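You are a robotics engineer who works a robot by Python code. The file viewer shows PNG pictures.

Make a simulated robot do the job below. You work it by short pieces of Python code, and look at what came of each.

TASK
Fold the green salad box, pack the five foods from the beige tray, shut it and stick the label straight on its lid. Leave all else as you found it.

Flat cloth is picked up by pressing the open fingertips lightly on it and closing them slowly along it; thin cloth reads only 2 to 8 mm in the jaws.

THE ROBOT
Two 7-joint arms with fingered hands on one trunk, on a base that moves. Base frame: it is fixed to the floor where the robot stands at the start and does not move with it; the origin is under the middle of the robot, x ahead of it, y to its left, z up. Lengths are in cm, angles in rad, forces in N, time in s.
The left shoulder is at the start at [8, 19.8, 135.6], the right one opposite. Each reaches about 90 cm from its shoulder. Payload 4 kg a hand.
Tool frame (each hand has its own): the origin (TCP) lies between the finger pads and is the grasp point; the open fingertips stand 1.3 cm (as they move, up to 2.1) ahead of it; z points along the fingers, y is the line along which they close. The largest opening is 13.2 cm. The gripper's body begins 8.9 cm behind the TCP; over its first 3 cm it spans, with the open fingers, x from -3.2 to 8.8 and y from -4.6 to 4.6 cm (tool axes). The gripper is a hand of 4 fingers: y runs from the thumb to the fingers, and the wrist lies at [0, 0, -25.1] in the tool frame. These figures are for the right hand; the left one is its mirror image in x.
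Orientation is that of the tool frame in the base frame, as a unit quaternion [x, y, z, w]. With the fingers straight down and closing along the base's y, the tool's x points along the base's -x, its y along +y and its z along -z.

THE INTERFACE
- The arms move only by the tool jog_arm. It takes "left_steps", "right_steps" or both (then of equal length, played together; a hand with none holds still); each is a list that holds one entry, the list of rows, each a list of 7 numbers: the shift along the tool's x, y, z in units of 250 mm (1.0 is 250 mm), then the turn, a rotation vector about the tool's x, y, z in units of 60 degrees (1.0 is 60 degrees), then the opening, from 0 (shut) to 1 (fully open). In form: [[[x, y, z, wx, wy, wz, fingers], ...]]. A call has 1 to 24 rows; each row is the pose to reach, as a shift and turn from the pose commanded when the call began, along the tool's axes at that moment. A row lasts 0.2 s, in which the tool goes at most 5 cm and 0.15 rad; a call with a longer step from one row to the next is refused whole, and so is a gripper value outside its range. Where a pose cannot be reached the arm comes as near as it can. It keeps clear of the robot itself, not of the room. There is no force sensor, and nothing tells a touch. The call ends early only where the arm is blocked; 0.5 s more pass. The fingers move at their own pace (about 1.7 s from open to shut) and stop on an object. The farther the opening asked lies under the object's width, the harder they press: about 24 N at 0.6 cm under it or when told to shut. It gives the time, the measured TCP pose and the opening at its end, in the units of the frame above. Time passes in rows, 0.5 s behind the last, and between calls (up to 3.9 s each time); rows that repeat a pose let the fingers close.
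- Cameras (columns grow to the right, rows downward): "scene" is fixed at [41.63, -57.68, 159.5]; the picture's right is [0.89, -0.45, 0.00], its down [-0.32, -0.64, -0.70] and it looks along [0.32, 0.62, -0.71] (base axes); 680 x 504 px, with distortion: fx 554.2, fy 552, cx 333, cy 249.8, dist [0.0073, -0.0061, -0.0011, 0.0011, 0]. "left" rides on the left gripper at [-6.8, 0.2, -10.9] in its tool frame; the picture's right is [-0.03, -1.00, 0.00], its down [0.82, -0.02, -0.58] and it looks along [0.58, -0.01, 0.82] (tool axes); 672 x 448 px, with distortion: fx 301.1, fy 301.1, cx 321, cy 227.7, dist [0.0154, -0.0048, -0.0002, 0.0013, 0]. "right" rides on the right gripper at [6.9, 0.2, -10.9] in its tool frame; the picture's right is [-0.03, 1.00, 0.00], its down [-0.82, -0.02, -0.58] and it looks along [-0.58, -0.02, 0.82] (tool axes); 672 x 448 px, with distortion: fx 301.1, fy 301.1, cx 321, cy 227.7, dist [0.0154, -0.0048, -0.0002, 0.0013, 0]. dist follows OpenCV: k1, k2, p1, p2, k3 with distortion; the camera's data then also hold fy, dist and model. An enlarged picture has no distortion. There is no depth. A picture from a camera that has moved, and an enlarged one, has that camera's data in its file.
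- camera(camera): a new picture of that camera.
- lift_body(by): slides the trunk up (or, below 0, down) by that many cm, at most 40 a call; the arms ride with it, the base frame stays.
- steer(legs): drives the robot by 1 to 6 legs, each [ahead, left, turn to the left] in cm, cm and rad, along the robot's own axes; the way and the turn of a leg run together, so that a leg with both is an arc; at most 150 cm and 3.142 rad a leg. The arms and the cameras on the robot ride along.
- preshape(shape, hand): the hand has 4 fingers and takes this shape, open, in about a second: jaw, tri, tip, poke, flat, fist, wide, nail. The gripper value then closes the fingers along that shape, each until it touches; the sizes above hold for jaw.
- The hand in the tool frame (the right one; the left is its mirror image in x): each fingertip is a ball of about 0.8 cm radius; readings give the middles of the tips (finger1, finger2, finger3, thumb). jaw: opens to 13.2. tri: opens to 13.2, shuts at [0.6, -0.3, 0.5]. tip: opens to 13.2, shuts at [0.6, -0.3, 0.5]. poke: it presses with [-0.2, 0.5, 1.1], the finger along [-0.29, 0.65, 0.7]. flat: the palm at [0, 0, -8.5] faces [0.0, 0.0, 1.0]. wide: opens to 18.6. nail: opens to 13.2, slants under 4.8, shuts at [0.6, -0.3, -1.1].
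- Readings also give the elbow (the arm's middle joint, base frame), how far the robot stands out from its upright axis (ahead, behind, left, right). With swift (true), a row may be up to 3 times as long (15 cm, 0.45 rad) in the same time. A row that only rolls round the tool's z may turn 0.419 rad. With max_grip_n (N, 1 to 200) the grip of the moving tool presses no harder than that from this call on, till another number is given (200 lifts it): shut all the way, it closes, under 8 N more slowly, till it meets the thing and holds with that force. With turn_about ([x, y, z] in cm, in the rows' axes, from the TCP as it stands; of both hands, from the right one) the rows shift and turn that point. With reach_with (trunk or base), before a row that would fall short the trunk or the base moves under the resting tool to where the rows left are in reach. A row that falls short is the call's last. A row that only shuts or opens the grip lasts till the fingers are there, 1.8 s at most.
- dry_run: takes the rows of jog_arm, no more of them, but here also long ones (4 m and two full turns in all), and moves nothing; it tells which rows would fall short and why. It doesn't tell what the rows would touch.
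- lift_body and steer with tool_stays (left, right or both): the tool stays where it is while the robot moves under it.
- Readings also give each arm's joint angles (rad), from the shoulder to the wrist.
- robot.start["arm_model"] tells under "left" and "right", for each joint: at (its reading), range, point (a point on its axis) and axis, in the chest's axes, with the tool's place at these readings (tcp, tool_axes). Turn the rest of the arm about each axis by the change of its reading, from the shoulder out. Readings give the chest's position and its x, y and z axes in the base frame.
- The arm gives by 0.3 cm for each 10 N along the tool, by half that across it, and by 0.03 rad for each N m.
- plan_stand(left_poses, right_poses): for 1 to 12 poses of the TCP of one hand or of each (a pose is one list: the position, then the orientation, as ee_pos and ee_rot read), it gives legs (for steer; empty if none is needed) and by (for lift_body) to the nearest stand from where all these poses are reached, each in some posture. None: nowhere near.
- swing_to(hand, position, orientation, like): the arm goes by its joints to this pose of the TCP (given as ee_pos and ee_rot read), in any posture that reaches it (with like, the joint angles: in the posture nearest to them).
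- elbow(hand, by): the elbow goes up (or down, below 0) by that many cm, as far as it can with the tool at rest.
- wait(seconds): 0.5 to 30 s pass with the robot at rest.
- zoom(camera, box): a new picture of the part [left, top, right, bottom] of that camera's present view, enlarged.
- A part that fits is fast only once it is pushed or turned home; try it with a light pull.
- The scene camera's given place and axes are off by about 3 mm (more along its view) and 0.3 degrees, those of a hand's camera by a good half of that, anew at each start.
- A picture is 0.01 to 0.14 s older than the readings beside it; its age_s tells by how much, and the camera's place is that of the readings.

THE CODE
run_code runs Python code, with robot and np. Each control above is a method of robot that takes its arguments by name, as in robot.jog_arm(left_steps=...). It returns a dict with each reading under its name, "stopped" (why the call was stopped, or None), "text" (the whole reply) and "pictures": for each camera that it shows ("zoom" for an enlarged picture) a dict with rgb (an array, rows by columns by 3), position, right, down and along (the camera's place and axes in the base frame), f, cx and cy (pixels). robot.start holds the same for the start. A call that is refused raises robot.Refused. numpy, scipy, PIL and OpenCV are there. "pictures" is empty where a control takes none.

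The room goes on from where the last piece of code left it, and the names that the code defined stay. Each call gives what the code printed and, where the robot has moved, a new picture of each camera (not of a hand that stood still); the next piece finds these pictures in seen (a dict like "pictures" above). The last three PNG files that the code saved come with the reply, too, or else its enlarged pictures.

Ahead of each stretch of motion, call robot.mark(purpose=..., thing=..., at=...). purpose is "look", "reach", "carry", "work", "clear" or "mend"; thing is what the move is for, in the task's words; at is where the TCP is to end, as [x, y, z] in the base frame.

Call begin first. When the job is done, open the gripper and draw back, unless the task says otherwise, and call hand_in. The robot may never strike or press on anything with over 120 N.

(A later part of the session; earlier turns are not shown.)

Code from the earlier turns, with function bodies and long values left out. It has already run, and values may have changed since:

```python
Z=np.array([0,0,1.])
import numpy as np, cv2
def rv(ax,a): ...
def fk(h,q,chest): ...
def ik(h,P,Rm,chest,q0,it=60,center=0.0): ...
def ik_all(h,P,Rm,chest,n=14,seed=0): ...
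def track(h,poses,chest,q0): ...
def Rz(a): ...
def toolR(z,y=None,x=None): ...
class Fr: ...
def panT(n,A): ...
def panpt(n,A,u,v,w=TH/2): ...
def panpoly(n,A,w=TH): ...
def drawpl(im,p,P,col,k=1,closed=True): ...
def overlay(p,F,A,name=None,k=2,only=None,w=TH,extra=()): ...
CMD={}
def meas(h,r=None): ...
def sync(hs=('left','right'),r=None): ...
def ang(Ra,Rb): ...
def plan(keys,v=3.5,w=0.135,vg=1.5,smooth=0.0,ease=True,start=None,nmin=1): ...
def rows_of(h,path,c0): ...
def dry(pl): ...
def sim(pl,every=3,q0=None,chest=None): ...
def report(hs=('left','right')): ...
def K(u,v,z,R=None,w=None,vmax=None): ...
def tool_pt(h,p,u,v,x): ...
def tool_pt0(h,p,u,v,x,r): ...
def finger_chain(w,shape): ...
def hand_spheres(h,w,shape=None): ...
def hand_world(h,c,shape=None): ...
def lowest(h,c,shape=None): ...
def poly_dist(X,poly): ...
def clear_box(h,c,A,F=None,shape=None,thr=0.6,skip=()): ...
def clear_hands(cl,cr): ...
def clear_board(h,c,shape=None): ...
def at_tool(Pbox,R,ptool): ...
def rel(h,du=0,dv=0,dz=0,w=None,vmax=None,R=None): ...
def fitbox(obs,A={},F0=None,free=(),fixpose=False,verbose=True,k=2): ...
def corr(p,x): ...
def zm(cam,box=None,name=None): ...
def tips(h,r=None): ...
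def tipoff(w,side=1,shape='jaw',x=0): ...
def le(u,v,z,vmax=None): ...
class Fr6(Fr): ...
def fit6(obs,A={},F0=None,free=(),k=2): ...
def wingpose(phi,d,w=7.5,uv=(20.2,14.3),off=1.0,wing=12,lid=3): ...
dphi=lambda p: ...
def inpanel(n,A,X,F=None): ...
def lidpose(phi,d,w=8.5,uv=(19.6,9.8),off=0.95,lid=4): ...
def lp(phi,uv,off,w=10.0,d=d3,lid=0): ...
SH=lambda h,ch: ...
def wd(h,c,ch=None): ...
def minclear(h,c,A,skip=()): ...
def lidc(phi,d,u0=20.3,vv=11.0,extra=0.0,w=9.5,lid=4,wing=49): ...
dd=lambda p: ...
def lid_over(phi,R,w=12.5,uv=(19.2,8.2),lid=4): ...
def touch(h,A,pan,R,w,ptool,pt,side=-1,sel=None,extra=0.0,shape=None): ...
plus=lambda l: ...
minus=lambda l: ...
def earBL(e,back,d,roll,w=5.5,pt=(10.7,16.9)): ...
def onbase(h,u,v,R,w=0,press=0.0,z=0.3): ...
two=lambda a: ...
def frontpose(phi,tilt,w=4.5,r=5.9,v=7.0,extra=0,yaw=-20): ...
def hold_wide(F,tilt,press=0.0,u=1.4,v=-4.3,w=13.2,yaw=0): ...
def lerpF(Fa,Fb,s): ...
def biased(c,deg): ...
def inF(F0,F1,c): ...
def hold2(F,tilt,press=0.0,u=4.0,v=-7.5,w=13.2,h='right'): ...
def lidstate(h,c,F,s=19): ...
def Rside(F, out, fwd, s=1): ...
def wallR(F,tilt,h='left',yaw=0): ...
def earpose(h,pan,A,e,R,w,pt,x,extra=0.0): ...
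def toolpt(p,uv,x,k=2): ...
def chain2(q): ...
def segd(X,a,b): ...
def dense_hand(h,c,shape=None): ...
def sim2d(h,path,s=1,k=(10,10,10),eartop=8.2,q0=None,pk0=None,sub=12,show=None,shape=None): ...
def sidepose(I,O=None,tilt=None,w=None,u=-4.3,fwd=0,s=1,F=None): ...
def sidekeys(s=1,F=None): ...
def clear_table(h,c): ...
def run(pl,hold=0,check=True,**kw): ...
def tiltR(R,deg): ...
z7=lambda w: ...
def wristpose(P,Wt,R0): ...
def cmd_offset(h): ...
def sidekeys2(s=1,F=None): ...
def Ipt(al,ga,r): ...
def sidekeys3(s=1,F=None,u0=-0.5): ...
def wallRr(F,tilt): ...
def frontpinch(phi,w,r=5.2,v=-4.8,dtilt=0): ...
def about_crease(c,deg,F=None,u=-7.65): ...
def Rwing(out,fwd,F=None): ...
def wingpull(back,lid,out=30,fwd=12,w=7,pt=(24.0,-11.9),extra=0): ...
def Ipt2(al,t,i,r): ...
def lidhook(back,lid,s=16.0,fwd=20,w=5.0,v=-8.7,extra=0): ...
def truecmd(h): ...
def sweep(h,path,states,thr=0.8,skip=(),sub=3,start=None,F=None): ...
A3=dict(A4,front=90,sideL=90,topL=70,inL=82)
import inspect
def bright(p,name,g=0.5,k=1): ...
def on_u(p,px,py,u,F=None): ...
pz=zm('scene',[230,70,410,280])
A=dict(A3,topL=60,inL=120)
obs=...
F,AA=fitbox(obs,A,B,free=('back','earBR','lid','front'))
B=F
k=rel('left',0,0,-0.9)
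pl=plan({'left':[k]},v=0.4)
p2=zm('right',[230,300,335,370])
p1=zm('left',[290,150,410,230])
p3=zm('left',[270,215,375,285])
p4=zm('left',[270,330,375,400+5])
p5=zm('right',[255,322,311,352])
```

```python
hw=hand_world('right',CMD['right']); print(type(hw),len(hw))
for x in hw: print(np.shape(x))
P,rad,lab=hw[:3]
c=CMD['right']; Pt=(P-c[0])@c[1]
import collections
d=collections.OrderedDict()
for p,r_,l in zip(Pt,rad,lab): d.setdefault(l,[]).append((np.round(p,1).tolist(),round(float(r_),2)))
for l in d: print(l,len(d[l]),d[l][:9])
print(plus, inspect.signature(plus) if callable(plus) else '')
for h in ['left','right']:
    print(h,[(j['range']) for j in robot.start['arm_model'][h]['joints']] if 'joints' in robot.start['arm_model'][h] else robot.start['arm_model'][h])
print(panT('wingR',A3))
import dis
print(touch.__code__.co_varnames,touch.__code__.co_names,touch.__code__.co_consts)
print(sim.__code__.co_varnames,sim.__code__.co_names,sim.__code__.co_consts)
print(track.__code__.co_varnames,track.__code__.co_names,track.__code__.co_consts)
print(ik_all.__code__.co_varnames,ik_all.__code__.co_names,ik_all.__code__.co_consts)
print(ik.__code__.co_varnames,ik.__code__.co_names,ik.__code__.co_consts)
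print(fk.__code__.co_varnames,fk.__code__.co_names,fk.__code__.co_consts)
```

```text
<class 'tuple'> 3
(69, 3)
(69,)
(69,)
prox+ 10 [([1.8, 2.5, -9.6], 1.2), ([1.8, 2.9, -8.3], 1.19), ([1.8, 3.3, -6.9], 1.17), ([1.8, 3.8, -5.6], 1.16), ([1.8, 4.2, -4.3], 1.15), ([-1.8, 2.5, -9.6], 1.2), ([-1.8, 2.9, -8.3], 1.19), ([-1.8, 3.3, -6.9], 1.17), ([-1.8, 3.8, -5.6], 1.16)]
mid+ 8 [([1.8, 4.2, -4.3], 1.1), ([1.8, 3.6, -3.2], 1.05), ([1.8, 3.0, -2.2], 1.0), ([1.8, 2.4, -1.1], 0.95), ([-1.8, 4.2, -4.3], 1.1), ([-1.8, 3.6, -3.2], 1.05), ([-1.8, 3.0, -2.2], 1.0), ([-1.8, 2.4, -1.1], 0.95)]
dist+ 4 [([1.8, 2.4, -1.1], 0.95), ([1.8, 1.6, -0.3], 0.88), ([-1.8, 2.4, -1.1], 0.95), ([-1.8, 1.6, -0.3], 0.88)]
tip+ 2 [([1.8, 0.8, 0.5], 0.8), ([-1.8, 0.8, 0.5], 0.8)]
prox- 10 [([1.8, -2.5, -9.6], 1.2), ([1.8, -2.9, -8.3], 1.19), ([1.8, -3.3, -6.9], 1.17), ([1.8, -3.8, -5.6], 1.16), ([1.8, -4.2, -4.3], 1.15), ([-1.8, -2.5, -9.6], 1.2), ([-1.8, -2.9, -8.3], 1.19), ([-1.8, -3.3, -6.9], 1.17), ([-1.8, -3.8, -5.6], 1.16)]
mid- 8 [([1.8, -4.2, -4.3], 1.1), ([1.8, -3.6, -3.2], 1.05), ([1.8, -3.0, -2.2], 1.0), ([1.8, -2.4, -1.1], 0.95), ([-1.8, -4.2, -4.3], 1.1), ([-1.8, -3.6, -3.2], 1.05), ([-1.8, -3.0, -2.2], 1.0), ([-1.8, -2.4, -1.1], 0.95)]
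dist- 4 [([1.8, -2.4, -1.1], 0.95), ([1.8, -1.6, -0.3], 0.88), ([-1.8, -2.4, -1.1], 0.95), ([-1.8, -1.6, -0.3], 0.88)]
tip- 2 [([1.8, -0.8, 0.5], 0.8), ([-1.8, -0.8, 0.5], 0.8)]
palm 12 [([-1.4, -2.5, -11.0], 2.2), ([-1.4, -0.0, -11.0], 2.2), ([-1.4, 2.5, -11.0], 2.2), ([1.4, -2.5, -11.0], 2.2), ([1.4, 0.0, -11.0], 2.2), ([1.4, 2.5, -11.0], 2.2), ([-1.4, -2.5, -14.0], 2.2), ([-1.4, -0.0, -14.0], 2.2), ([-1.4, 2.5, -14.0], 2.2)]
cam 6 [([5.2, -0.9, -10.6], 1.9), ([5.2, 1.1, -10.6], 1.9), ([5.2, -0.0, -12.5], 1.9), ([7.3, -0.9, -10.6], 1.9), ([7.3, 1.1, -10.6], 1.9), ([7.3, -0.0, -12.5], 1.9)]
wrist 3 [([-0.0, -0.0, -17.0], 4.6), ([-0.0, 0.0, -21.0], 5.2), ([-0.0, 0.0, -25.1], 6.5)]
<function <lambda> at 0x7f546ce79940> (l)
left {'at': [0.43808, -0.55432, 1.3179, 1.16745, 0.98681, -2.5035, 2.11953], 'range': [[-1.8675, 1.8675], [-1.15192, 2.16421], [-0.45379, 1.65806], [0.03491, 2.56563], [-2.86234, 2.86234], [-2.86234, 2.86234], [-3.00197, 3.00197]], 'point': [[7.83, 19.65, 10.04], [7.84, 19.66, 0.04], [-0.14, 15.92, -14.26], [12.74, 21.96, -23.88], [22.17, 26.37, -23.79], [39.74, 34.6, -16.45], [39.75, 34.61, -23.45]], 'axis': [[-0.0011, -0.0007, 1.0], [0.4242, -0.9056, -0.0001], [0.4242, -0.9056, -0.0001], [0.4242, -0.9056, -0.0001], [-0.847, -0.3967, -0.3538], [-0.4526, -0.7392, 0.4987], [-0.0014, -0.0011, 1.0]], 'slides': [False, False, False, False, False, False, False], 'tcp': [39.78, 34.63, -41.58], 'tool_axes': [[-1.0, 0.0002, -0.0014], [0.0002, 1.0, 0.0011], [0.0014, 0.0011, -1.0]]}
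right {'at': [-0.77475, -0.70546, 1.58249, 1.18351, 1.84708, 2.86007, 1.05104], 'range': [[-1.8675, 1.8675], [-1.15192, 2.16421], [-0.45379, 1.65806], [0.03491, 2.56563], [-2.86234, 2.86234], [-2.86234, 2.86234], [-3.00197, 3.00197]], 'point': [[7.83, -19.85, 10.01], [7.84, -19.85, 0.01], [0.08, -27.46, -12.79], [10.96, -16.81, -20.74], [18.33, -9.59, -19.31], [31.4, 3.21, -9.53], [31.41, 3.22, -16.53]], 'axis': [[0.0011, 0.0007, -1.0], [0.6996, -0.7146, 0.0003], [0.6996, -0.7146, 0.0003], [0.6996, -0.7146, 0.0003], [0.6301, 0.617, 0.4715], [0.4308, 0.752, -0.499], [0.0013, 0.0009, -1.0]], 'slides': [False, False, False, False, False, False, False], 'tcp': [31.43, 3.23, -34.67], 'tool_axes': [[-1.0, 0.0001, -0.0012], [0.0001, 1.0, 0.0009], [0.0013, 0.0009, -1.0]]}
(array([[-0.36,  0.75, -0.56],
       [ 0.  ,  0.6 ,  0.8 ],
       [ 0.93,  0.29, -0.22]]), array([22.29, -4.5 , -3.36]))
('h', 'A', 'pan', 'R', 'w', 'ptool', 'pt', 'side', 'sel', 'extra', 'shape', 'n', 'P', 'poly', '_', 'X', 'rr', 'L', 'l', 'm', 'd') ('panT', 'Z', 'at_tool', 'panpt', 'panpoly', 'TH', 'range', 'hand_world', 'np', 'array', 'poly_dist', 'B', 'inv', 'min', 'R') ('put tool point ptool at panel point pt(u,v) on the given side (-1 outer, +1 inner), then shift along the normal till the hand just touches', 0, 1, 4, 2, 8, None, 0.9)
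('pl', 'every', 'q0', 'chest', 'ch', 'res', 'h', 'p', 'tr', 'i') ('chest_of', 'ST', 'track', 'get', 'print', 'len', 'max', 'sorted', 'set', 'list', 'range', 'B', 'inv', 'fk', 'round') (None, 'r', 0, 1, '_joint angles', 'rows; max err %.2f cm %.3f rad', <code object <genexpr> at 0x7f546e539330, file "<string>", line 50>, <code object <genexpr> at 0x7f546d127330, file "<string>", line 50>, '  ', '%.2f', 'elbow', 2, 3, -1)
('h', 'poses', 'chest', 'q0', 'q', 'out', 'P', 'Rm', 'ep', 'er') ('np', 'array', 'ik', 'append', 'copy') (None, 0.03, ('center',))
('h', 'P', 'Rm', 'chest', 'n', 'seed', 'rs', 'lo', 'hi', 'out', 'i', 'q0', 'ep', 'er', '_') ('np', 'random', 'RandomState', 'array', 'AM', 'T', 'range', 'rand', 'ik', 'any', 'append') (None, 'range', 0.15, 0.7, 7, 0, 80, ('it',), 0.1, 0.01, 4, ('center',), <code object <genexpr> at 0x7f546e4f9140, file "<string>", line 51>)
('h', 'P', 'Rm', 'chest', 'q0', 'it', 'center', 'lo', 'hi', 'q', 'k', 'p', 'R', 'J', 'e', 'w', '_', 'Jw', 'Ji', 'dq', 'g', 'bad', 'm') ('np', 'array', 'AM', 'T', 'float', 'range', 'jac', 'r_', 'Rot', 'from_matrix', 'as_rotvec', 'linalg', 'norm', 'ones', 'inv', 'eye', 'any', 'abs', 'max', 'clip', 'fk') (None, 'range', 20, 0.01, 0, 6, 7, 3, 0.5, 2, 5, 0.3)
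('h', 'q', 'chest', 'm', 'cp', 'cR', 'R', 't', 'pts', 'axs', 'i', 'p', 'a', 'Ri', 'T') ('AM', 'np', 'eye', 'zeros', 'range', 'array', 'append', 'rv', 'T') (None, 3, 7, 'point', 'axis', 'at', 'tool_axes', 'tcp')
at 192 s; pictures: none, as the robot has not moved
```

```python
minus=lambda l: l.endswith('-')
def Rr(fwd,yaw=0,out=0,F=None):
    F=F or B; t=np.radians(fwd)
    return F.R@rv([1,0,0],np.radians(out))@Rz(np.radians(yaw))@toolR([np.sin(t),0,-np.cos(t)],x=[0,-1,0])
print(B.R.T@Rr(0,0,10)[:,2], B.R.T@CMD['right'][1])
def wpush(om,lid,fwd,yaw=0,out=0,w=4.0,pt=(24.3,-15.9),extra=0.0):
    A=dict(A3,wingR=om,lid=lid); R=Rr(fwd,yaw,out)
    return touch('right',A,'wingR',R,w,tipoff(w,-1,'jaw',1.8),pt,side=1,sel=minus,extra=extra),A
seq=[(53,28,42,0,0),(38,24,42,0,0),(22,14,42,3,0),(8,0,42,8,3),(-4,-18,42,12,8),(-14,-36,42,16,12)]
keys=[];sts=[]
for om,lid,fw,ya,ou in seq:
    c,A=wpush(om,lid,fw,ya,ou); keys.append(c); sts.append(A)
    P,rad,lab=hand_world('right',c); tp=B.inv(P[np.array(lab)=='tip-'])
    print(om,lid,B.inv(c[0]),'wd %.0f'%wd('right',c),clear_box('right',c,A,thr=1.0),'tips',tp.round(1).tolist(),'board',clear_board('right',c),'hands',clear_hands(CMD['left'],c))
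```

```text
[-0.    0.17 -0.98] [[ 0.03 -1.   -0.01]
 [-1.   -0.03 -0.  ]
 [ 0.    0.01 -1.  ]]
53 28 [ -1.52 -11.06  12.96] wd 30 {'wingR': (0.0, 'mid-')} tips [[0.9, -12.9, 14.5], [0.9, -9.3, 14.5]] board (15.7, 'cam') hands (11.8, 'wrist', 'wrist')
38 24 [ -0.31 -12.3   13.69] wd 30 {'wingR': (0.0, 'mid-')} tips [[2.1, -14.1, 15.2], [2.1, -10.5, 15.2]] board (14.5, 'cam') hands (12.8, 'wrist', 'wrist')
22 14 [  2.3  -13.52  14.85] wd 31 {'wingR': (0.0, 'tip-')} tips [[4.8, -15.2, 16.4], [4.6, -11.6, 16.4]] board (12.6, 'cam') hands (14.3, 'wrist', 'wrist')
8 0 [  5.49 -14.2   15.45] wd 33 {'wingR': (0.0, 'tip-')} tips [[8.1, -15.7, 16.9], [7.6, -12.2, 17.1]] board (10.5, 'cam') hands (16.6, 'wrist', 'wrist')
-4 -18 [  9.22 -14.5   14.81] wd 37 {'wingR': (0.0, 'tip-')} tips [[12.0, -16.0, 16.1], [11.2, -12.5, 16.6]] board (9.3, 'cam') hands (19.3, 'wrist', 'wrist')
-14 -36 [ 12.26 -14.63  12.82] wd 41 {'lid': (0.91, 'tip-'), 'wingR': (0.0, 'tip-')} tips [[15.1, -16.0, 14.1], [14.1, -12.6, 14.8]] board (8.3, 'wrist') hands (21.5, 'prox+', 'mid+')
at 192 s; pictures: none, as the robot has not moved
```

```python
c0=CMD['right']; print(B.inv(c0[0]))
ka=(c0[0]+Z*0.3,c0[1],2.5)
kb=(B.p(-8.3,-5.0,9.6),Rr(6),4.0)
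kc=(B.p(-6.3,-8.3,12.3),Rr(27),4.0)
kd=(keys[0][0]+B.R@np.array([-1.2,1.2,-0.1]),Rr(39),4.0)
pl=plan({'right':[ka+(0.6,),kb,kc,kd]+[k+(1.6,) for k in keys]},v=3.0,smooth=0.0)
sim(pl,every=2); print(dry(pl))
n=len(pl['right']); print(n)
sweep('right',pl['right'][:12],[A3],thr=0.7)
for i,c in enumerate(pl['right']): print(i,B.inv(c[0]),round(c[2],1),round(wd('right',c)),clear_hands(CMD['left'],c))
```

```text
[-8.05 -4.44  5.85]
right 20 rows; max err 0.31 cm 0.052 rad
   0 [-0.47 -0.39  1.25  1.12  2.05  2.64 -0.64] 0.00 elbow [-34. -18.  22.]
   2 [-0.48 -0.48  1.34  1.17  2.03  2.62 -0.61] 0.00 elbow [-35. -18.  23.]
   4 [-0.5  -0.61  1.27  1.49  2.06  2.43 -0.48] 0.00 elbow [-39. -20.  21.]
   6 [-0.49 -0.64  1.07  1.78  2.16  2.11 -0.32] 0.00 elbow [-41. -22.  19.]
   8 [-0.43 -0.61  0.9   1.89  2.28  1.82 -0.21] 0.00 elbow [-43. -22.  17.]
   10 [-0.33 -0.55  0.91  1.86  2.35  1.83 -0.32] 0.00 elbow [-41. -22.  17.]
   12 [-0.22 -0.47  0.91  1.81  2.46  1.84 -0.45] 0.00 elbow [-39. -21.  17.]
   14 [-0.12 -0.36  0.87  1.74  2.63  1.82 -0.55] 0.00 elbow [-36. -21.  17.]
   16 [-0.03 -0.25  0.8   1.66  2.8   1.78 -0.6 ] 0.00 elbow [-34. -22.  17.]
   18 [ 0.01  0.35 -0.21  2.14  2.84  1.87 -0.67] 0.15 elbow [-30. -22.  14.]
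   19 [ 0.01  0.27 -0.02  2.01  2.84  1.87 -0.68] 0.31 elbow [-30. -22.  14.]
right hand would fall short: row 19, 20 (row 19: joint 5 at its end (1 is at the shoulder); short by 0.5 cm and 0.017 rad; another posture of the arm reaches the last pose; with reach_with the robot looks for a place from which the rows are in reach)
right fingertips at the last pose, as now bent (base frame): [[85.8, 23.7, 95.9], [83.0, 25.9, 96.6], [83.7, 26.5, 97.5], [86.6, 24.3, 96.6]]
20
  row 0 {'front': (-0.31, 'tip-')}
  row 1 {'front': (0.17, 'tip-')}
  row 8 {'wingR': (0.12, 'mid-')}
  row 9 {'wingR': (-0.97, 'dist-')}
  row 10 {'wingR': (-0.54, 'tip-'), 'lid': (0.67, 'prox-'), 'tuck': (0.65, 'prox-')}
  row 11 {'lid': (-0.43, 'mid-'), 'tuck': (-0.2, 'prox-'), 'wingR': (-1.05, 'mid-')}
0 [-8.05 -4.44  5.94] 0.7 41 (3.2, 'wrist', 'wrist')
1 [-8.05 -4.44  6.11] 2.1 41 (3.2, 'wrist', 'wrist')
2 [-8.2  -4.77  8.22] 3.4 38 (4.3, 'wrist', 'wrist')
3 [-7.95 -5.58 10.08] 4.0 36 (6.0, 'wrist', 'wrist')
4 [-7.25 -6.74 11.02] 4.0 33 (7.5, 'wrist', 'wrist')
5 [-6.55 -7.89 11.96] 4.0 31 (8.9, 'wrist', 'wrist')
6 [-4.9  -8.91 12.52] 4.0 30 (10.0, 'wrist', 'wrist')
7 [-2.73 -9.86 12.86] 4.0 29 (10.8, 'wrist', 'wrist')
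8 [ -1.65 -10.93  12.95] 4.0 30 (11.7, 'wrist', 'wrist')
9 [ -0.66 -11.94  13.48] 4.0 30 (12.5, 'wrist', 'wrist')
10 [  0.51 -12.68  14.06] 4.0 30 (13.2, 'wrist', 'wrist')
11 [  1.78 -13.27  14.62] 4.0 31 (14.0, 'wrist', 'wrist')
12 [  3.16 -13.7   15.01] 4.0 31 (14.9, 'wrist', 'wrist')
13 [  4.62 -14.01  15.29] 4.0 32 (16.0, 'wrist', 'wrist')
14 [  6.09 -14.25  15.34] 4.0 34 (17.0, 'wrist', 'wrist')
15 [  7.58 -14.37  15.09] 4.0 35 (18.1, 'wrist', 'wrist')
16 [  9.07 -14.49  14.84] 4.0 37 (19.2, 'wrist', 'wrist')
17 [ 10.36 -14.55  14.06] 4.0 38 (20.1, 'wrist', 'wrist')
18 [ 11.63 -14.6   13.23] 4.0 40 (21.1, 'wrist', 'wrist')
19 [ 12.26 -14.63  12.82] 4.0 41 (21.5, 'prox+', 'mid+')
at 192 s; pictures: scene
```

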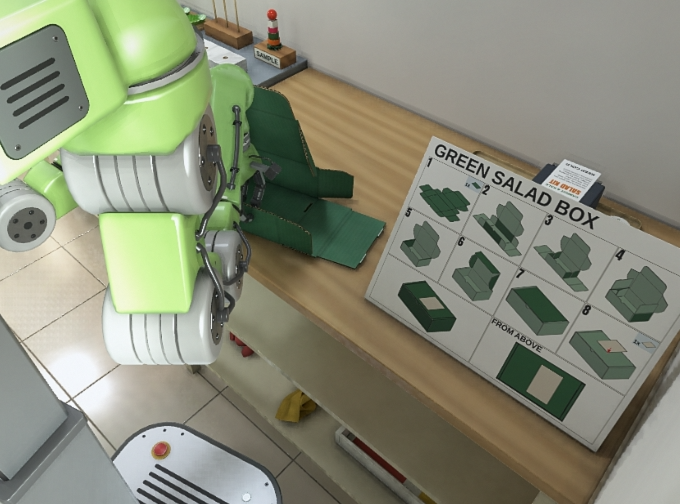

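```python
seq=[(53,28,39,0,0),(38,24,39,0,0),(22,14,40,4,0),(8,0,41,11,0),(-4,-18,42,19,1),(-14,-36,42,26,2)]
keys=[];sts=[]
for om,lid,fw,ya,ou in seq:
    c,A=wpush(om,lid,fw,ya,ou); keys.append(c); sts.append(A)
    P,rad,lab=hand_world('right',c); tp=B.inv(P[np.array(lab)=='tip-'])
    print(om,lid,B.inv(c[0]),'wd %.0f'%wd('right',c),clear_box('right',c,A,thr=1.0),'tips',tp.round(1).tolist(),'board',clear_board('right',c),'hands',clear_hands(CMD['left'],c))
kd=(keys[0][0]+B.R@np.array([-1.2,1.2,-0.1]),Rr(37),4.0)
pl=plan({'right':[ka+(0.3,),kb,kc,kd]+[k+(1.6,) for k in keys]},v=3.0,smooth=0.0)
sim(pl,every=3); print(dry(pl))
sweep('right',pl['right'][:10],[A3],thr=0.7)
for i,c in enumerate(pl['right']): print(i,B.inv(c[0]),round(c[2],1),round(wd('right',c)))
```

```text
53 28 [ -1.66 -10.97  13.06] wd 30 {'wingR': (0.0, 'mid-')} tips [[0.8, -12.8, 14.4], [0.8, -9.2, 14.4]] board (15.9, 'cam') hands (11.6, 'wrist', 'wrist')
38 24 [ -0.49 -12.21  13.79] wd 30 {'wingR': (0.0, 'mid-')} tips [[2.0, -14.0, 15.2], [2.0, -10.4, 15.2]] board (14.6, 'cam') hands (12.6, 'wrist', 'wrist')
22 14 [  2.22 -13.56  14.94] wd 31 {'wingR': (0.0, 'tip-')} tips [[4.8, -15.2, 16.4], [4.6, -11.6, 16.4]] board (12.4, 'cam') hands (14.5, 'wrist', 'wrist')
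8 0 [  5.39 -14.42  15.41] wd 33 {'wingR': (0.0, 'tip-')} tips [[8.1, -15.7, 16.9], [7.4, -12.2, 16.9]] board (10.4, 'cam') hands (16.8, 'wrist', 'wrist')
-4 -18 [  9.09 -15.01  14.64] wd 37 {'wingR': (0.0, 'tip-')} tips [[12.0, -16.0, 16.1], [10.8, -12.6, 16.2]] board (9.3, 'cam') hands (19.6, 'wrist', 'wrist')
-14 -36 [ 12.12 -15.37  12.58] wd 42 {'wingR': (0.0, 'tip-')} tips [[15.1, -16.0, 14.1], [13.5, -12.8, 14.2]] board (8.0, 'wrist') hands (22.1, 'wrist', 'wrist')
right 19 rows; max err 0.04 cm 0.007 rad
   0 [-0.47 -0.39  1.25  1.12  2.05  2.64 -0.64] 0.00 elbow [-34. -18.  22.]
   3 [-0.5  -0.56  1.33  1.34  2.03  2.54 -0.55] 0.00 elbow [-37. -19.  22.]
   6 [-0.48 -0.62  1.03  1.8   2.18  2.05 -0.3 ] 0.00 elbow [-42. -22.  18.]
   9 [-0.34 -0.56  0.96  1.83  2.32  1.91 -0.36] 0.00 elbow [-41. -22.  18.]
   12 [-0.17 -0.43  0.94  1.75  2.52  1.88 -0.57] 0.00 elbow [-37. -21.  18.]
   15 [-0.03 -0.26  0.85  1.62  2.77  1.82 -0.79] 0.00 elbow [-34. -22.  18.]
   18 [ 0.04  0.39 -0.21  2.08  2.86  1.93 -0.97] 0.04 elbow [-29. -22.  15.]
every row is in reach
right fingertips at the last pose, as now bent (base frame): [[86.4, 23.1, 96.0], [83.2, 24.8, 96.1], [83.7, 25.7, 96.9], [86.9, 23.9, 96.7]]
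  row 0 {'front': (-0.3, 'tip-')}
  row 1 {'front': (0.2, 'tip-')}
  row 7 {'wingR': (0.66, 'mid-')}
  row 8 {'wingR': (-0.85, 'mid-')}
  row 9 {'wingR': (-1.01, 'dist-')}
0 [-8.05 -4.44  5.94] 0.7 41
1 [-8.05 -4.44  6.12] 2.2 41
2 [-8.22 -4.83  8.55] 3.5 38
3 [-7.83 -5.77 10.23] 4.0 35
4 [-7.1  -6.98 11.22] 4.0 32
5 [-6.37 -8.18 12.21] 4.0 30
6 [-3.91 -9.32 12.76] 4.0 30
7 [ -2.19 -10.44  13.02] 4.0 30
8 [ -1.13 -11.53  13.39] 4.0 30
9 [ -0.01 -12.45  13.99] 4.0 30
10 [  1.32 -13.11  14.56] 4.0 31
11 [  2.7  -13.69  15.01] 4.0 31
12 [  4.22 -14.1   15.24] 4.0 32
13 [  5.74 -14.47  15.34] 4.0 34
14 [  7.27 -14.72  15.02] 4.0 35
15 [  8.81 -14.97  14.7 ] 4.0 37
16 [ 10.16 -15.14  13.91] 4.0 39
17 [ 11.46 -15.3   13.03] 4.0 41
18 [ 12.12 -15.37  12.58] 4.0 42
at 192 s; pictures: scene
```

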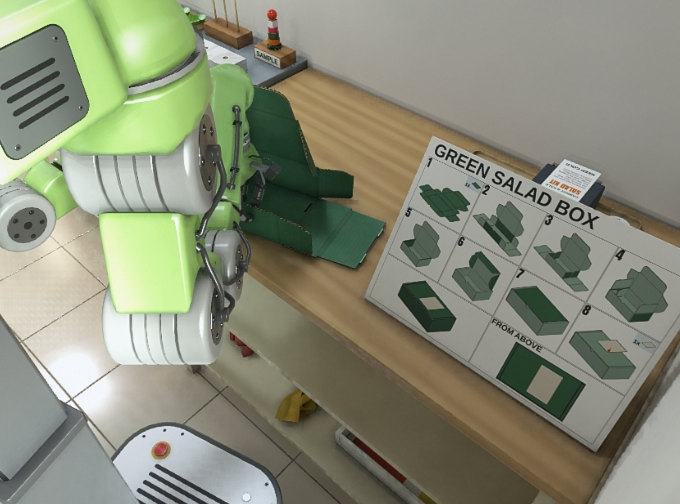

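```python
robot.mark(purpose='reach',thing='right lid wing of the salad box',at=list(map(float,kd[0])))
r=run(plan({'right':[ka+(0.3,),kb,kc,kd]},v=3.0))
pz=zm('scene',[230,70,410,280]); overlay(pz,B,A3,'o2.png')
pr_=zm('right'); overlay(pr_,B,A3,'o1.png')
```

```text
left box [-3.31 11.17  3.43] meas-cmd [-0.05 -0.17  1.13] rot [ 0.19 -0.59  0.12] w 2.22 q [-0.2  -0.45  1.05  1.38  0.77 -2.26 -0.55]
right box [-2.61 -9.8  12.9 ] meas-cmd [ 0.25 -0.03 -0.06] rot [-0.03 -0.21  0.21] w 3.95 q [-0.46 -0.6   0.96  1.84  2.23  1.96 -0.27]
t 194.5 chest [26.97, -1.42, 130.15] stopped None
at 195 s; pictures: scene, right, o2.png, o1.png
```

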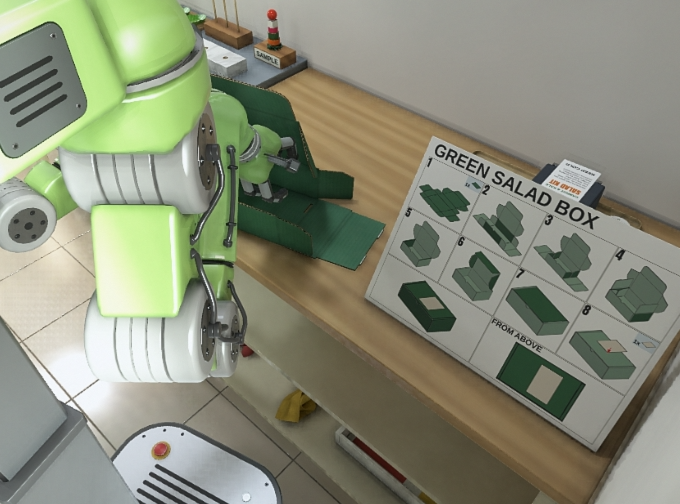

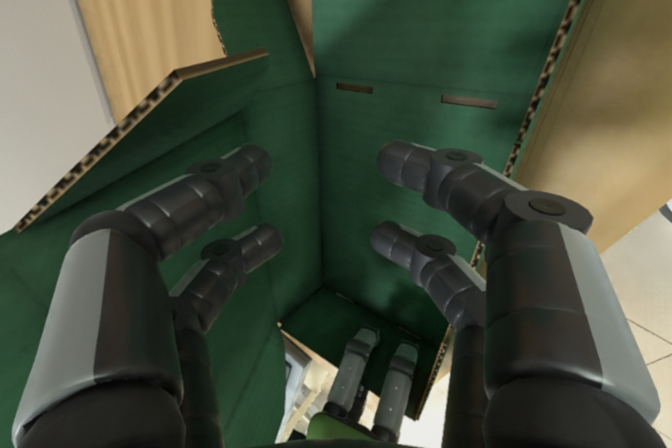

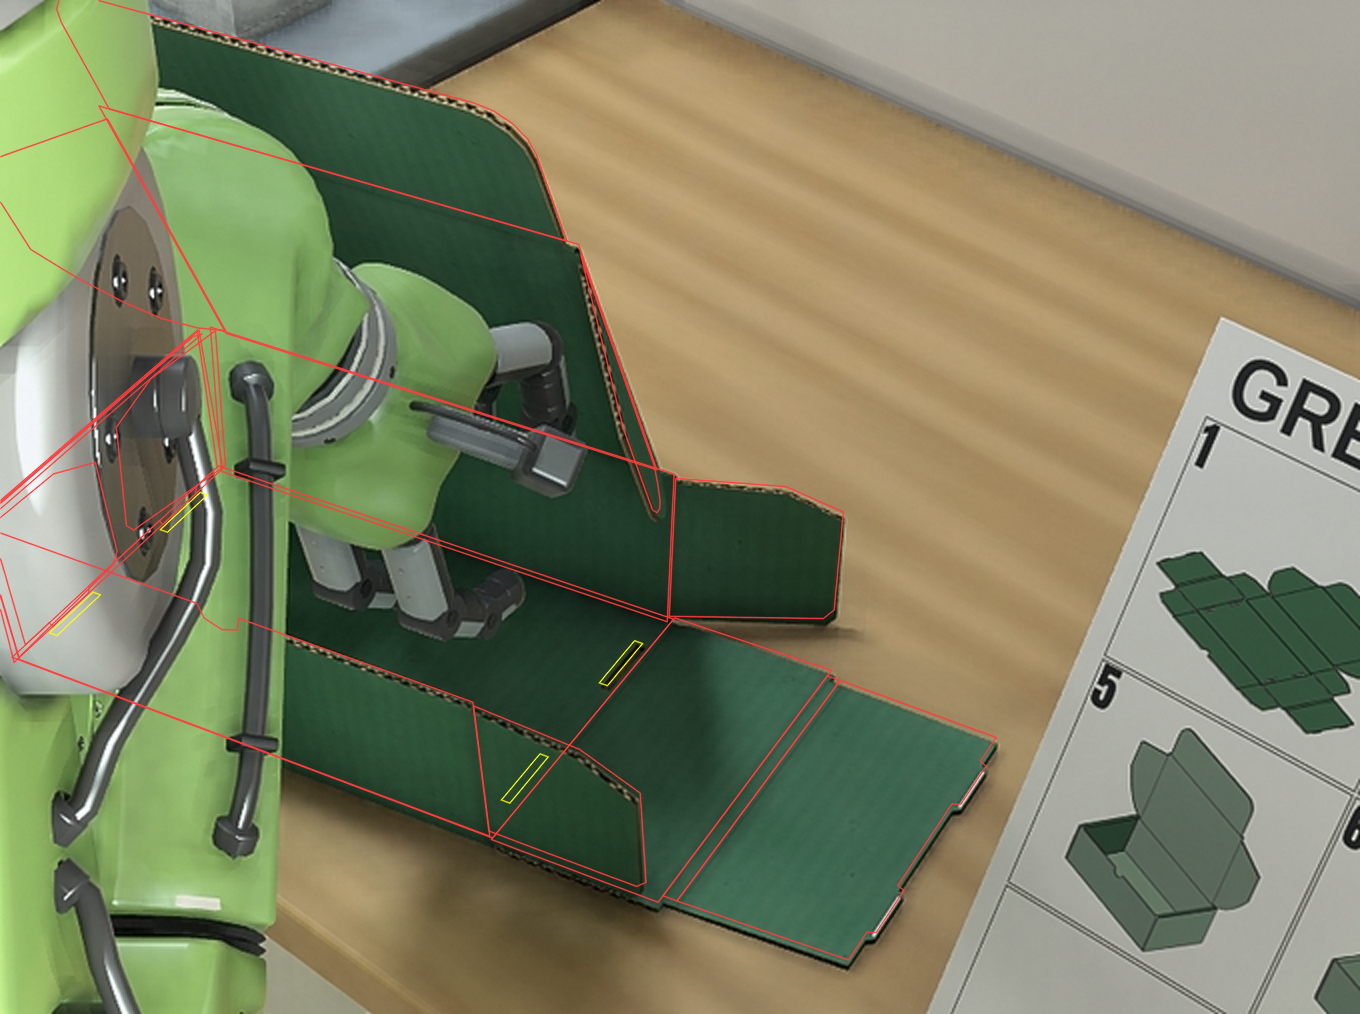

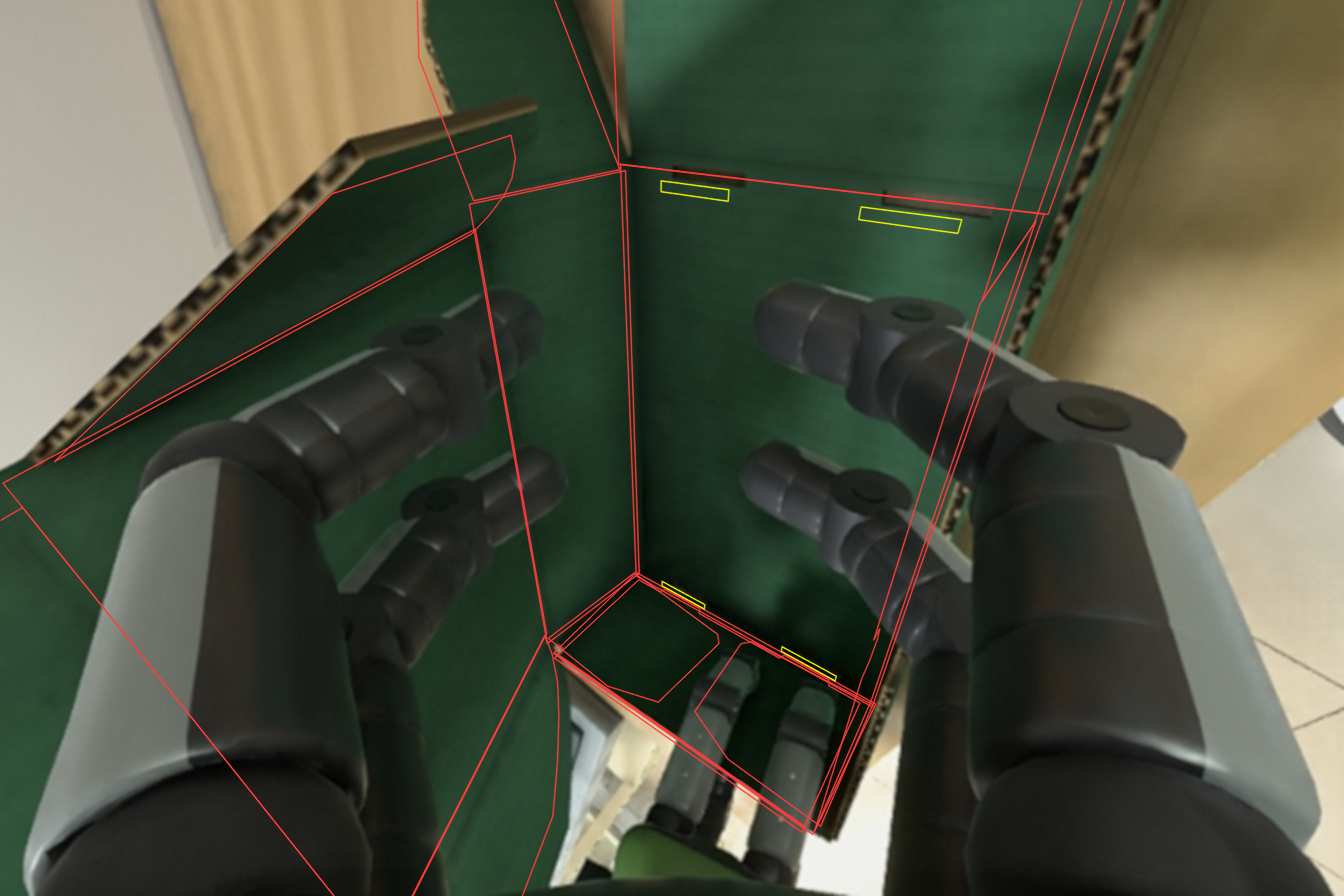

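```python
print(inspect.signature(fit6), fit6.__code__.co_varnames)
obsS=[(pz,'inR',(7.1,-27.67),(997,742)),(pz,'inR',(-7.1,-27.67),(848,966)),(pz,'sideR',(-7.75,-19.7),(658,907)),
     (pz,'earBR',(13.4,-19.05),(844,516)),(pz,'earBR',(14.6,-16.5),(786,488)),(pz,'back',(15.1,-11.83),(672,473)),(pz,'lid',(30.05,-11.0),(575,244)),
     (pz,'earFR',(-13.4,-19.05),(638,797))]
obsR=[(pr_,'base',(5.55,-11.25),(671,177)),(pr_,'base',(2.45,-11.25),(744,187)),(pr_,'base',(-2.45,-11.25),(881,203)),(pr_,'base',(-5.55,-11.25),(991,219)),
      (pr_,'base',(-2.45,11.25),(790,651)),(pr_,'wingR',(27.1,-17.6),(356,157)),(pr_,'wingR',(21.6,-17.6),(538,110)),(pr_,'front',(-15.1,11.83),(822,836))]
res=fit6(obsS+obsR,A3,B,free=('back','earBR','lid','front','wingR'))
print(res)
p2=zm('right',[300,270,460,420]); bright(p2,'z2.png',0.5,1.5)
```

```text
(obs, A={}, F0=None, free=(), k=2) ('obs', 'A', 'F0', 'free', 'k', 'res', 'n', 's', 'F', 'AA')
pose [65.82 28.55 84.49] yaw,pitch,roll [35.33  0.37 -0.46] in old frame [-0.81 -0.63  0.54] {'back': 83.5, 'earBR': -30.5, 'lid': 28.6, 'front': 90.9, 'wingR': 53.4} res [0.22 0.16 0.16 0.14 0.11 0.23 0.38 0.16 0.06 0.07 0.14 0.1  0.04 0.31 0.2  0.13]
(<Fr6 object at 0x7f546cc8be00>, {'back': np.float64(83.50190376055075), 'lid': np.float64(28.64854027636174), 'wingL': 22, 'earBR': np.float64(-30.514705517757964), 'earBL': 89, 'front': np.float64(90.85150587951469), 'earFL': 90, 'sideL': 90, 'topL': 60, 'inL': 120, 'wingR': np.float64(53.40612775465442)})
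at 195 s; pictures: z2.png
```

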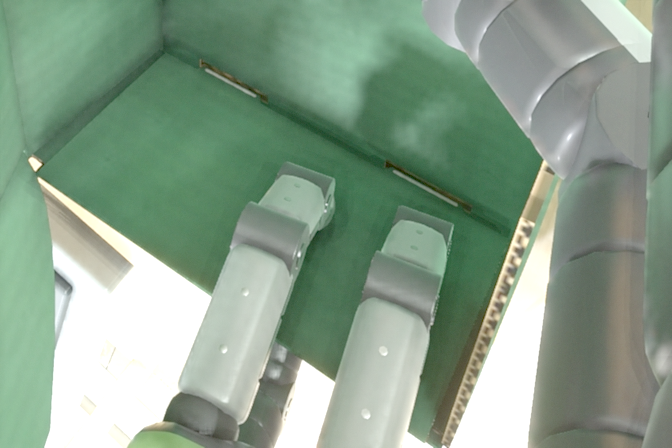

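```python
Bs=B
B=Fr(B.p(-0.5,-0.35,0),np.radians(35.5)); A3.update(front=90,back=83.3,earBR=-30.5)
seq=[(53,28,39,0,0),(38,24,39,0,0),(22,14,40,4,0),(8,0,41,11,0),(-4,-18,42,19,-1),(-14,-36,42,27,-3)]
keys=[wpush(*s_)[0] for s_ in seq]
pl=plan({'right':[k+(1.6,) for k in keys]},v=3.0)
robot.mark(purpose='work',thing='right lid wing and lid of the salad box: lean them back, out of the side wall\'s way',at=list(map(float,keys[-1][0])))
r=run(pl)
pz=zm('scene',[230,60,410,280]); overlay(pz,Bs,dict(A3,wingR=-14,lid=-36),'o2.png')
```

```text
left box [-2.86 11.49  3.43] meas-cmd [-0.04 -0.19  1.13] rot [ 0.19 -0.59  0.12] w 2.22 q [-0.2  -0.45  1.07  1.38  0.78 -2.28 -0.53]
right box [ 11.95 -15.65  12.67] meas-cmd [-0.04 -0.1   0.06] rot [ 0.1  -0.37  0.04] w 4.04 q [ 0.03 -0.18  0.85  1.47  2.87  1.78 -0.99]
t 197.5 chest [26.98, -1.4, 129.58] stopped None
at 197 s; pictures: scene, right, o2.png
```

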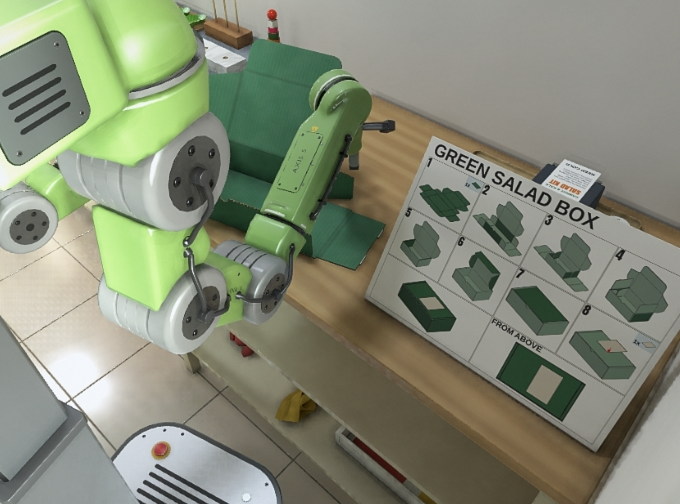

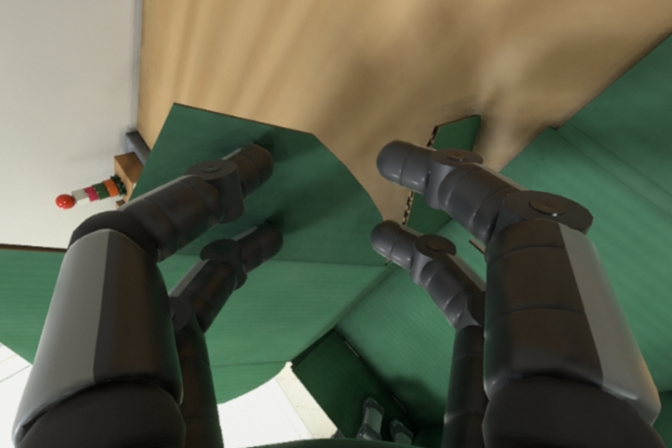

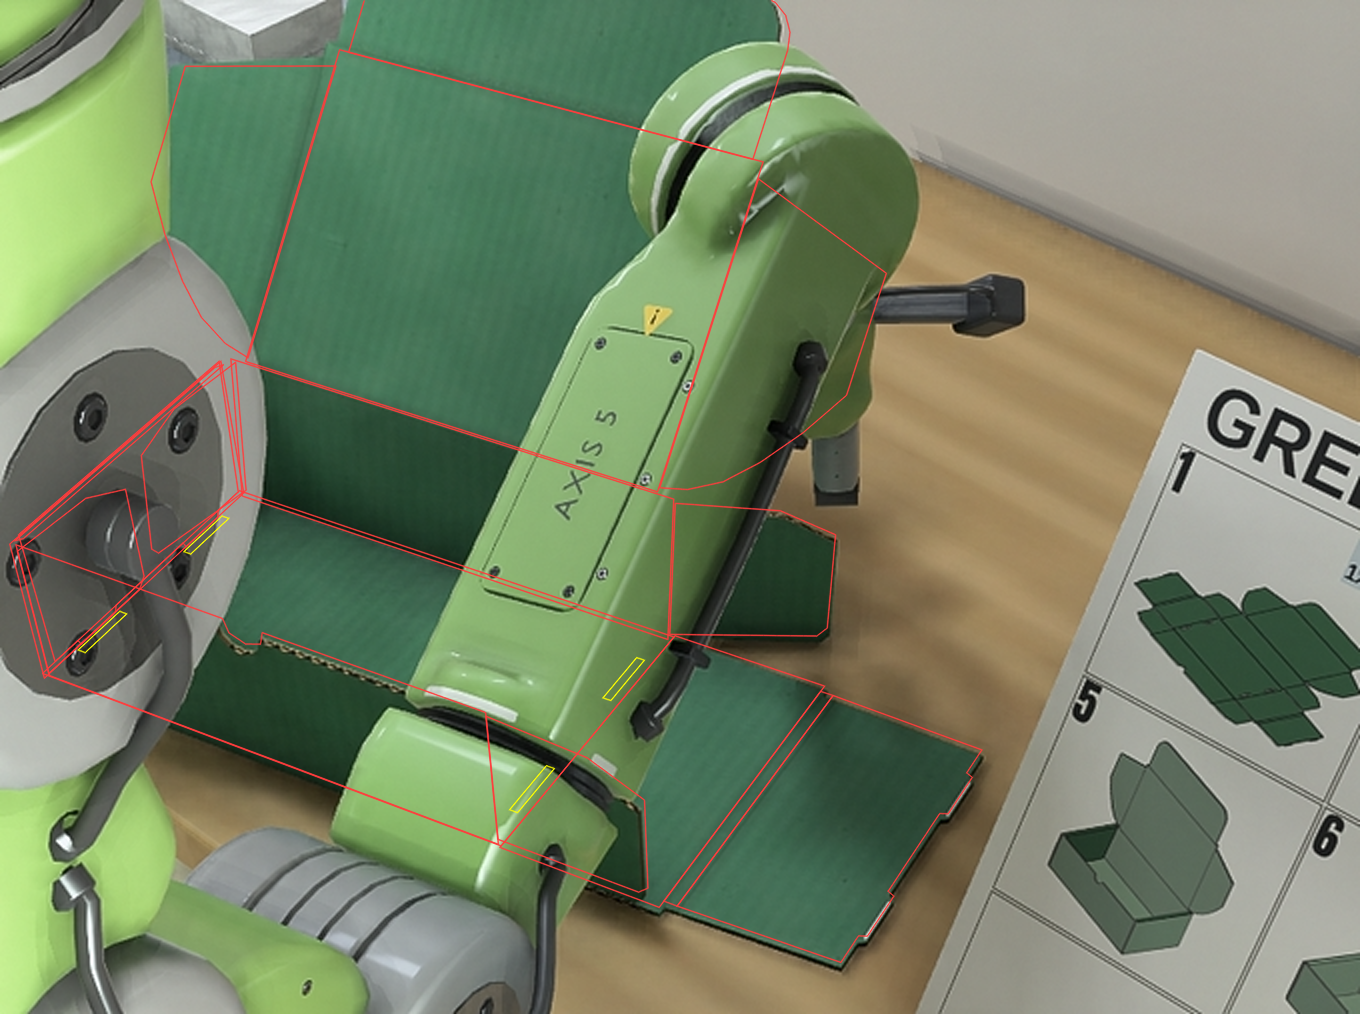

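```python
def Ry(a): return rv([0,1,0],a)
def Rear(e,t,out=0,F=None):
    F=F or B
    return F.R@rv([1,0,0],np.radians(out))@Ry(-np.radians(t))@Rz(-np.radians(e))@toolR([0,0,-1],x=[0,-1,0])
print(B.R.T@Rear(0,30), B.R.T@Rear(90,15))
def earB(e,w,t,l=5.8,hgt=4.6,yaw=None,extra=0.0,out=0,x=1.8):
    A=dict(A3,earBR=e); R=Rear(e if yaw is None else yaw,t,out)
    return touch('right',A,'earBR',R,w,tipoff(w,-1,'jaw',x),(7.65+hgt,-11.83-l),side=-1,sel=minus,extra=extra),A
def lidneed(c,A,om=-10,h='right'):
    for lid in np.arange(10,-80,-2.):
        cb=clear_box(h,c,dict(A,lid=lid,wingR=om),thr=0.0)
        if not any(n in cb for n in('lid','wingR','tuck')): 
            return lid
def lidneed2(c,A,om=-10,h='right'):
    ok=None
    for lid in np.arange(-80,12,2.):
        cb=clear_box(h,c,dict(A,lid=lid,wingR=om),thr=0.0)
        if any(n in cb for n in('lid','wingR','tuck')): return ok
        ok=lid
    return ok
def tipsB(h,c): 
    P,rad,lab=hand_world(h,c); return B.inv(P[[l.startswith('tip') for l in lab]])
seq=[(-30,3.5,38,5.6,5.0,0.5),(0,2.5,32,5.8,4.8,0),(30,1.6,24,5.8,4.6,0),(60,1.2,18,5.8,4.5,0),(90,1.0,15,5.8,4.4,0)]
ek=[]
for e,w,t,l,hg,ex in seq:
    c,A=earB(e,w,t,l,hg,extra=ex); ek.append(c)
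    print(e,B.inv(c[0]),'wd %.0f'%wd('right',c),clear_box('right',c,dict(A,lid=-80,wingR=-10),thr=1.0),'lid',lidneed2(c,A),'tips',tipsB('right',c).round(1).tolist(),clear_board('right',c))
print(tipsB('right',CMD['right']), lidneed2(CMD['right'],A3,-15))
pr_=zm('right'); overlay(pr_,B,dict(A3,lid=-32,wingR=-15),'o1.png')
```

```text
[[-0.   -0.87  0.5 ]
 [-1.    0.   -0.  ]
 [ 0.   -0.5  -0.87]] [[-0.97 -0.    0.26]
 [-0.    1.    0.  ]
 [-0.26 -0.   -0.97]]
-30 [  9.86 -15.46   3.08] wd 43 {'back': (0.48, 'mid-'), 'lid': (-0.6, 'mid-'), 'earBR': (0.49, 'mid-'), 'sideR': (-0.33, 'tip+'), 'wingR': (-0.86, 'mid-')} lid None tips [[9.1, -18.3, 1.9], [12.6, -15.7, 4.6], [7.7, -15.2, 0.8], [11.2, -12.6, 3.5]] (11.7, 'cam')
0 [  7.46 -15.83   4.11] wd 41 {'earBR': (0.0, 'mid-'), 'wingR': (-0.57, 'mid-')} lid None tips [[6.0, -17.6, 2.6], [9.5, -17.6, 4.8], [6.0, -14.0, 2.6], [9.5, -14.0, 4.8]] (9.8, 'cam')
30 [  5.66 -15.08   5.2 ] wd 41 {'earBR': (0.0, 'tip-')} lid 0.0 tips [[3.8, -15.8, 3.8], [6.3, -17.4, 4.9], [5.4, -12.7, 4.5], [8.0, -14.3, 5.7]] (10.5, 'cam')
60 [  4.39 -13.56   5.88] wd 42 {'earBR': (0.0, 'tip-')} lid 10.0 tips [[2.4, -13.3, 4.7], [3.7, -15.7, 5.1], [5.4, -11.5, 5.7], [6.7, -13.9, 6.1]] (13.9, 'cam')
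90 [  4.01 -11.48   6.15] wd 43 {'earBR': (0.0, 'tip-')} lid 10.0 tips [[2.4, -10.2, 5.2], [2.4, -12.8, 5.2], [5.9, -10.2, 6.1], [5.9, -12.8, 6.1]] (17.5, 'prox-')
[[ 11.24 -18.07  10.49]
 [ 14.95 -15.98  14.13]
 [  9.61 -14.86  10.32]
 [ 13.32 -12.78  13.96]] -36.0
at 197 s; pictures: o1.png
```

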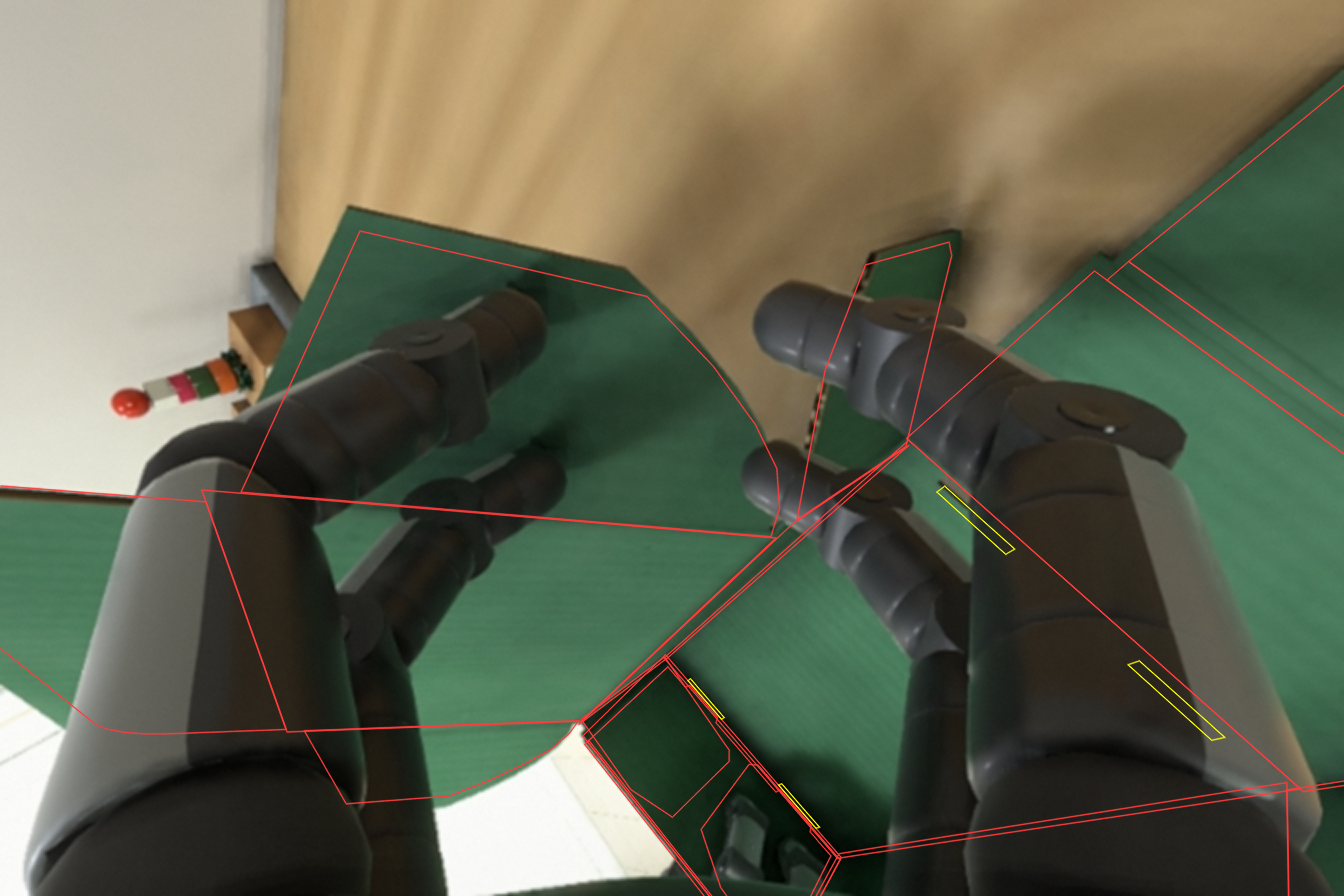

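```python
def lidneed2(c,A,om=-10,h='right'):
    ok=None
    for lid in np.arange(-60,12,2.):
        cb=clear_box(h,c,dict(A,lid=lid,wingR=om),thr=0.0)
        if any(n in cb for n in('lid','wingR','tuck')): return ok
        ok=lid
    return ok
seq=[(-30,3.0,38,6.0,5.3,0.5,-22,-1.8),(0,2.5,33,5.8,5.2,0,-3,-1.8),(30,1.8,24,4.6,5.0,0,28,-1.8),(60,1.2,18,3.0,5.2,0,60,-1.8),(90,1.0,15,2.2,5.3,0,90,-1.8)]
ek=[]
for e,w,t,l,hg,ex,ya,x in seq:
    c,A=earB(e,w,t,l,hg,extra=ex,yaw=ya,x=x); ek.append(c)
    print(e,B.inv(c[0]),'wd %.0f'%wd('right',c),clear_box('right',c,dict(A,lid=-50,wingR=-15),thr=1.0),'lid',lidneed2(c,A),'tips',tipsB('right',c).round(1).tolist(),clear_board('right',c))
c=CMD['right']
k0=(ek[0][0]+B.R@np.array([0.6,0,5.0]),ek[0][1],3.6)
print(tipsB('right',k0),lidneed2(k0,A3,-15))
pl=plan({'right':[k0+(2.0,),ek[0]+(2.0,)]+[k+(1.6,) for k in ek[1:]]},v=2.0,w=0.14)
sim(pl,every=3); print(dry(pl))
for i,c in enumerate(pl['right'][:9]): print(i,B.inv(c[0]),lidneed2(c,A3,-12),{k:v for k,v in clear_box('right',c,dict(A3,lid=-60,wingR=-15),thr=0.8).items()})
```

```text
-30 [ 11.2  -18.74   4.39] wd 43 {'earBR': (0.5, 'dist-'), 'wingR': (-0.94, 'mid-')} lid None tips [[10.4, -21.3, 3.1], [13.7, -19.5, 5.7], [9.3, -17.9, 2.3], [12.7, -16.2, 4.9]] (8.3, 'cam')
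0 [  7.46 -19.53   4.54] wd 40 {'earBR': (0.0, 'dist-')} lid 10.0 tips [[6.1, -21.4, 3.1], [9.5, -21.2, 5.3], [5.9, -17.8, 3.0], [9.4, -17.6, 5.2]] (6.2, 'cam')
30 [  4.42 -17.08   4.79] wd 40 {'earBR': (0.0, 'tip-')} lid 10.0 tips [[2.5, -17.9, 3.4], [5.2, -19.5, 4.6], [4.0, -14.7, 4.1], [6.8, -16.3, 5.3]] (8.2, 'cam')
60 [  3.85 -13.84   5.34] wd 42 {'earBR': (0.0, 'tip-')} lid 10.0 tips [[1.9, -13.5, 4.2], [3.2, -16.0, 4.6], [4.8, -11.7, 5.1], [6.1, -14.2, 5.6]] (13.6, 'cam')
90 [  4.22 -11.48   5.69] wd 43 {'earBR': (0.0, 'tip-')} lid 10.0 tips [[2.6, -10.2, 4.7], [2.6, -12.8, 4.7], [6.1, -10.2, 5.7], [6.1, -12.8, 5.7]] (17.5, 'prox-')
[[ 10.74 -21.38   7.93]
 [ 14.54 -19.43  10.9 ]
 [  9.68 -18.04   7.1 ]
 [ 13.48 -16.09  10.07]] -54.0
right 21 rows; max err 0.00 cm 0.000 rad
   0 [ 0.01 -0.18  0.83  1.47  2.8   1.77 -0.96] 0.00 elbow [-31. -22.  18.]
   3 [-0.07 -0.21  0.75  1.48  2.6   1.64 -0.8 ] 0.00 elbow [-33. -21.  17.]
   6 [-0.06 -0.25  0.7   1.54  2.6   1.65 -0.62] 0.00 elbow [-35. -21.  16.]
   9 [-0.09 -0.26  0.73  1.57  2.49  1.87 -0.31] 0.00 elbow [-35. -21.  16.]
   12 [-0.13 -0.23  0.74  1.56  2.38  2.07  0.01] 0.00 elbow [-34. -21.  16.]
   15 [-0.19 -0.16  0.74  1.51  2.29  2.21  0.37] 0.00 elbow [-32. -20.  17.]
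   18 [-0.23 -0.09  0.72  1.47  2.22  2.3   0.74] 0.00 elbow [-30. -19.  17.]
   20 [-0.24 -0.06  0.71  1.45  2.2   2.34  0.94] 0.00 elbow [-30. -19.  18.]
every row is in reach
right fingertips at the last pose, as now bent (base frame): [[73.1, 23.4, 88.7], [75.9, 25.5, 89.6], [79.1, 20.9, 89.6], [76.3, 18.9, 88.7]]
0 [ 11.95 -16.23  11.93] -40.0 {}
1 [ 11.87 -17.57  10.57] -46.0 {}
2 [ 11.78 -18.74   9.15] -58.0 {'wingR': (0.5, 'tip-')}
3 [ 11.55 -18.74   7.26] None {'wingR': (-0.78, 'tip-')}
4 [ 11.32 -18.74   5.37] None {'earBR': (0.69, 'tip-'), 'wingR': (-0.88, 'mid-')}
5 [ 10.5  -18.89   4.42] None {'earBR': (-0.2, 'dist-'), 'wingR': (-0.23, 'mid-')}
6 [  9.04 -19.2    4.48] -22.0 {'earBR': (-0.5, 'tip-')}
7 [  7.58 -19.51   4.53] 10.0 {}
8 [  6.8  -19.     4.59] 10.0 {}
at 197 s; pictures: scene
```

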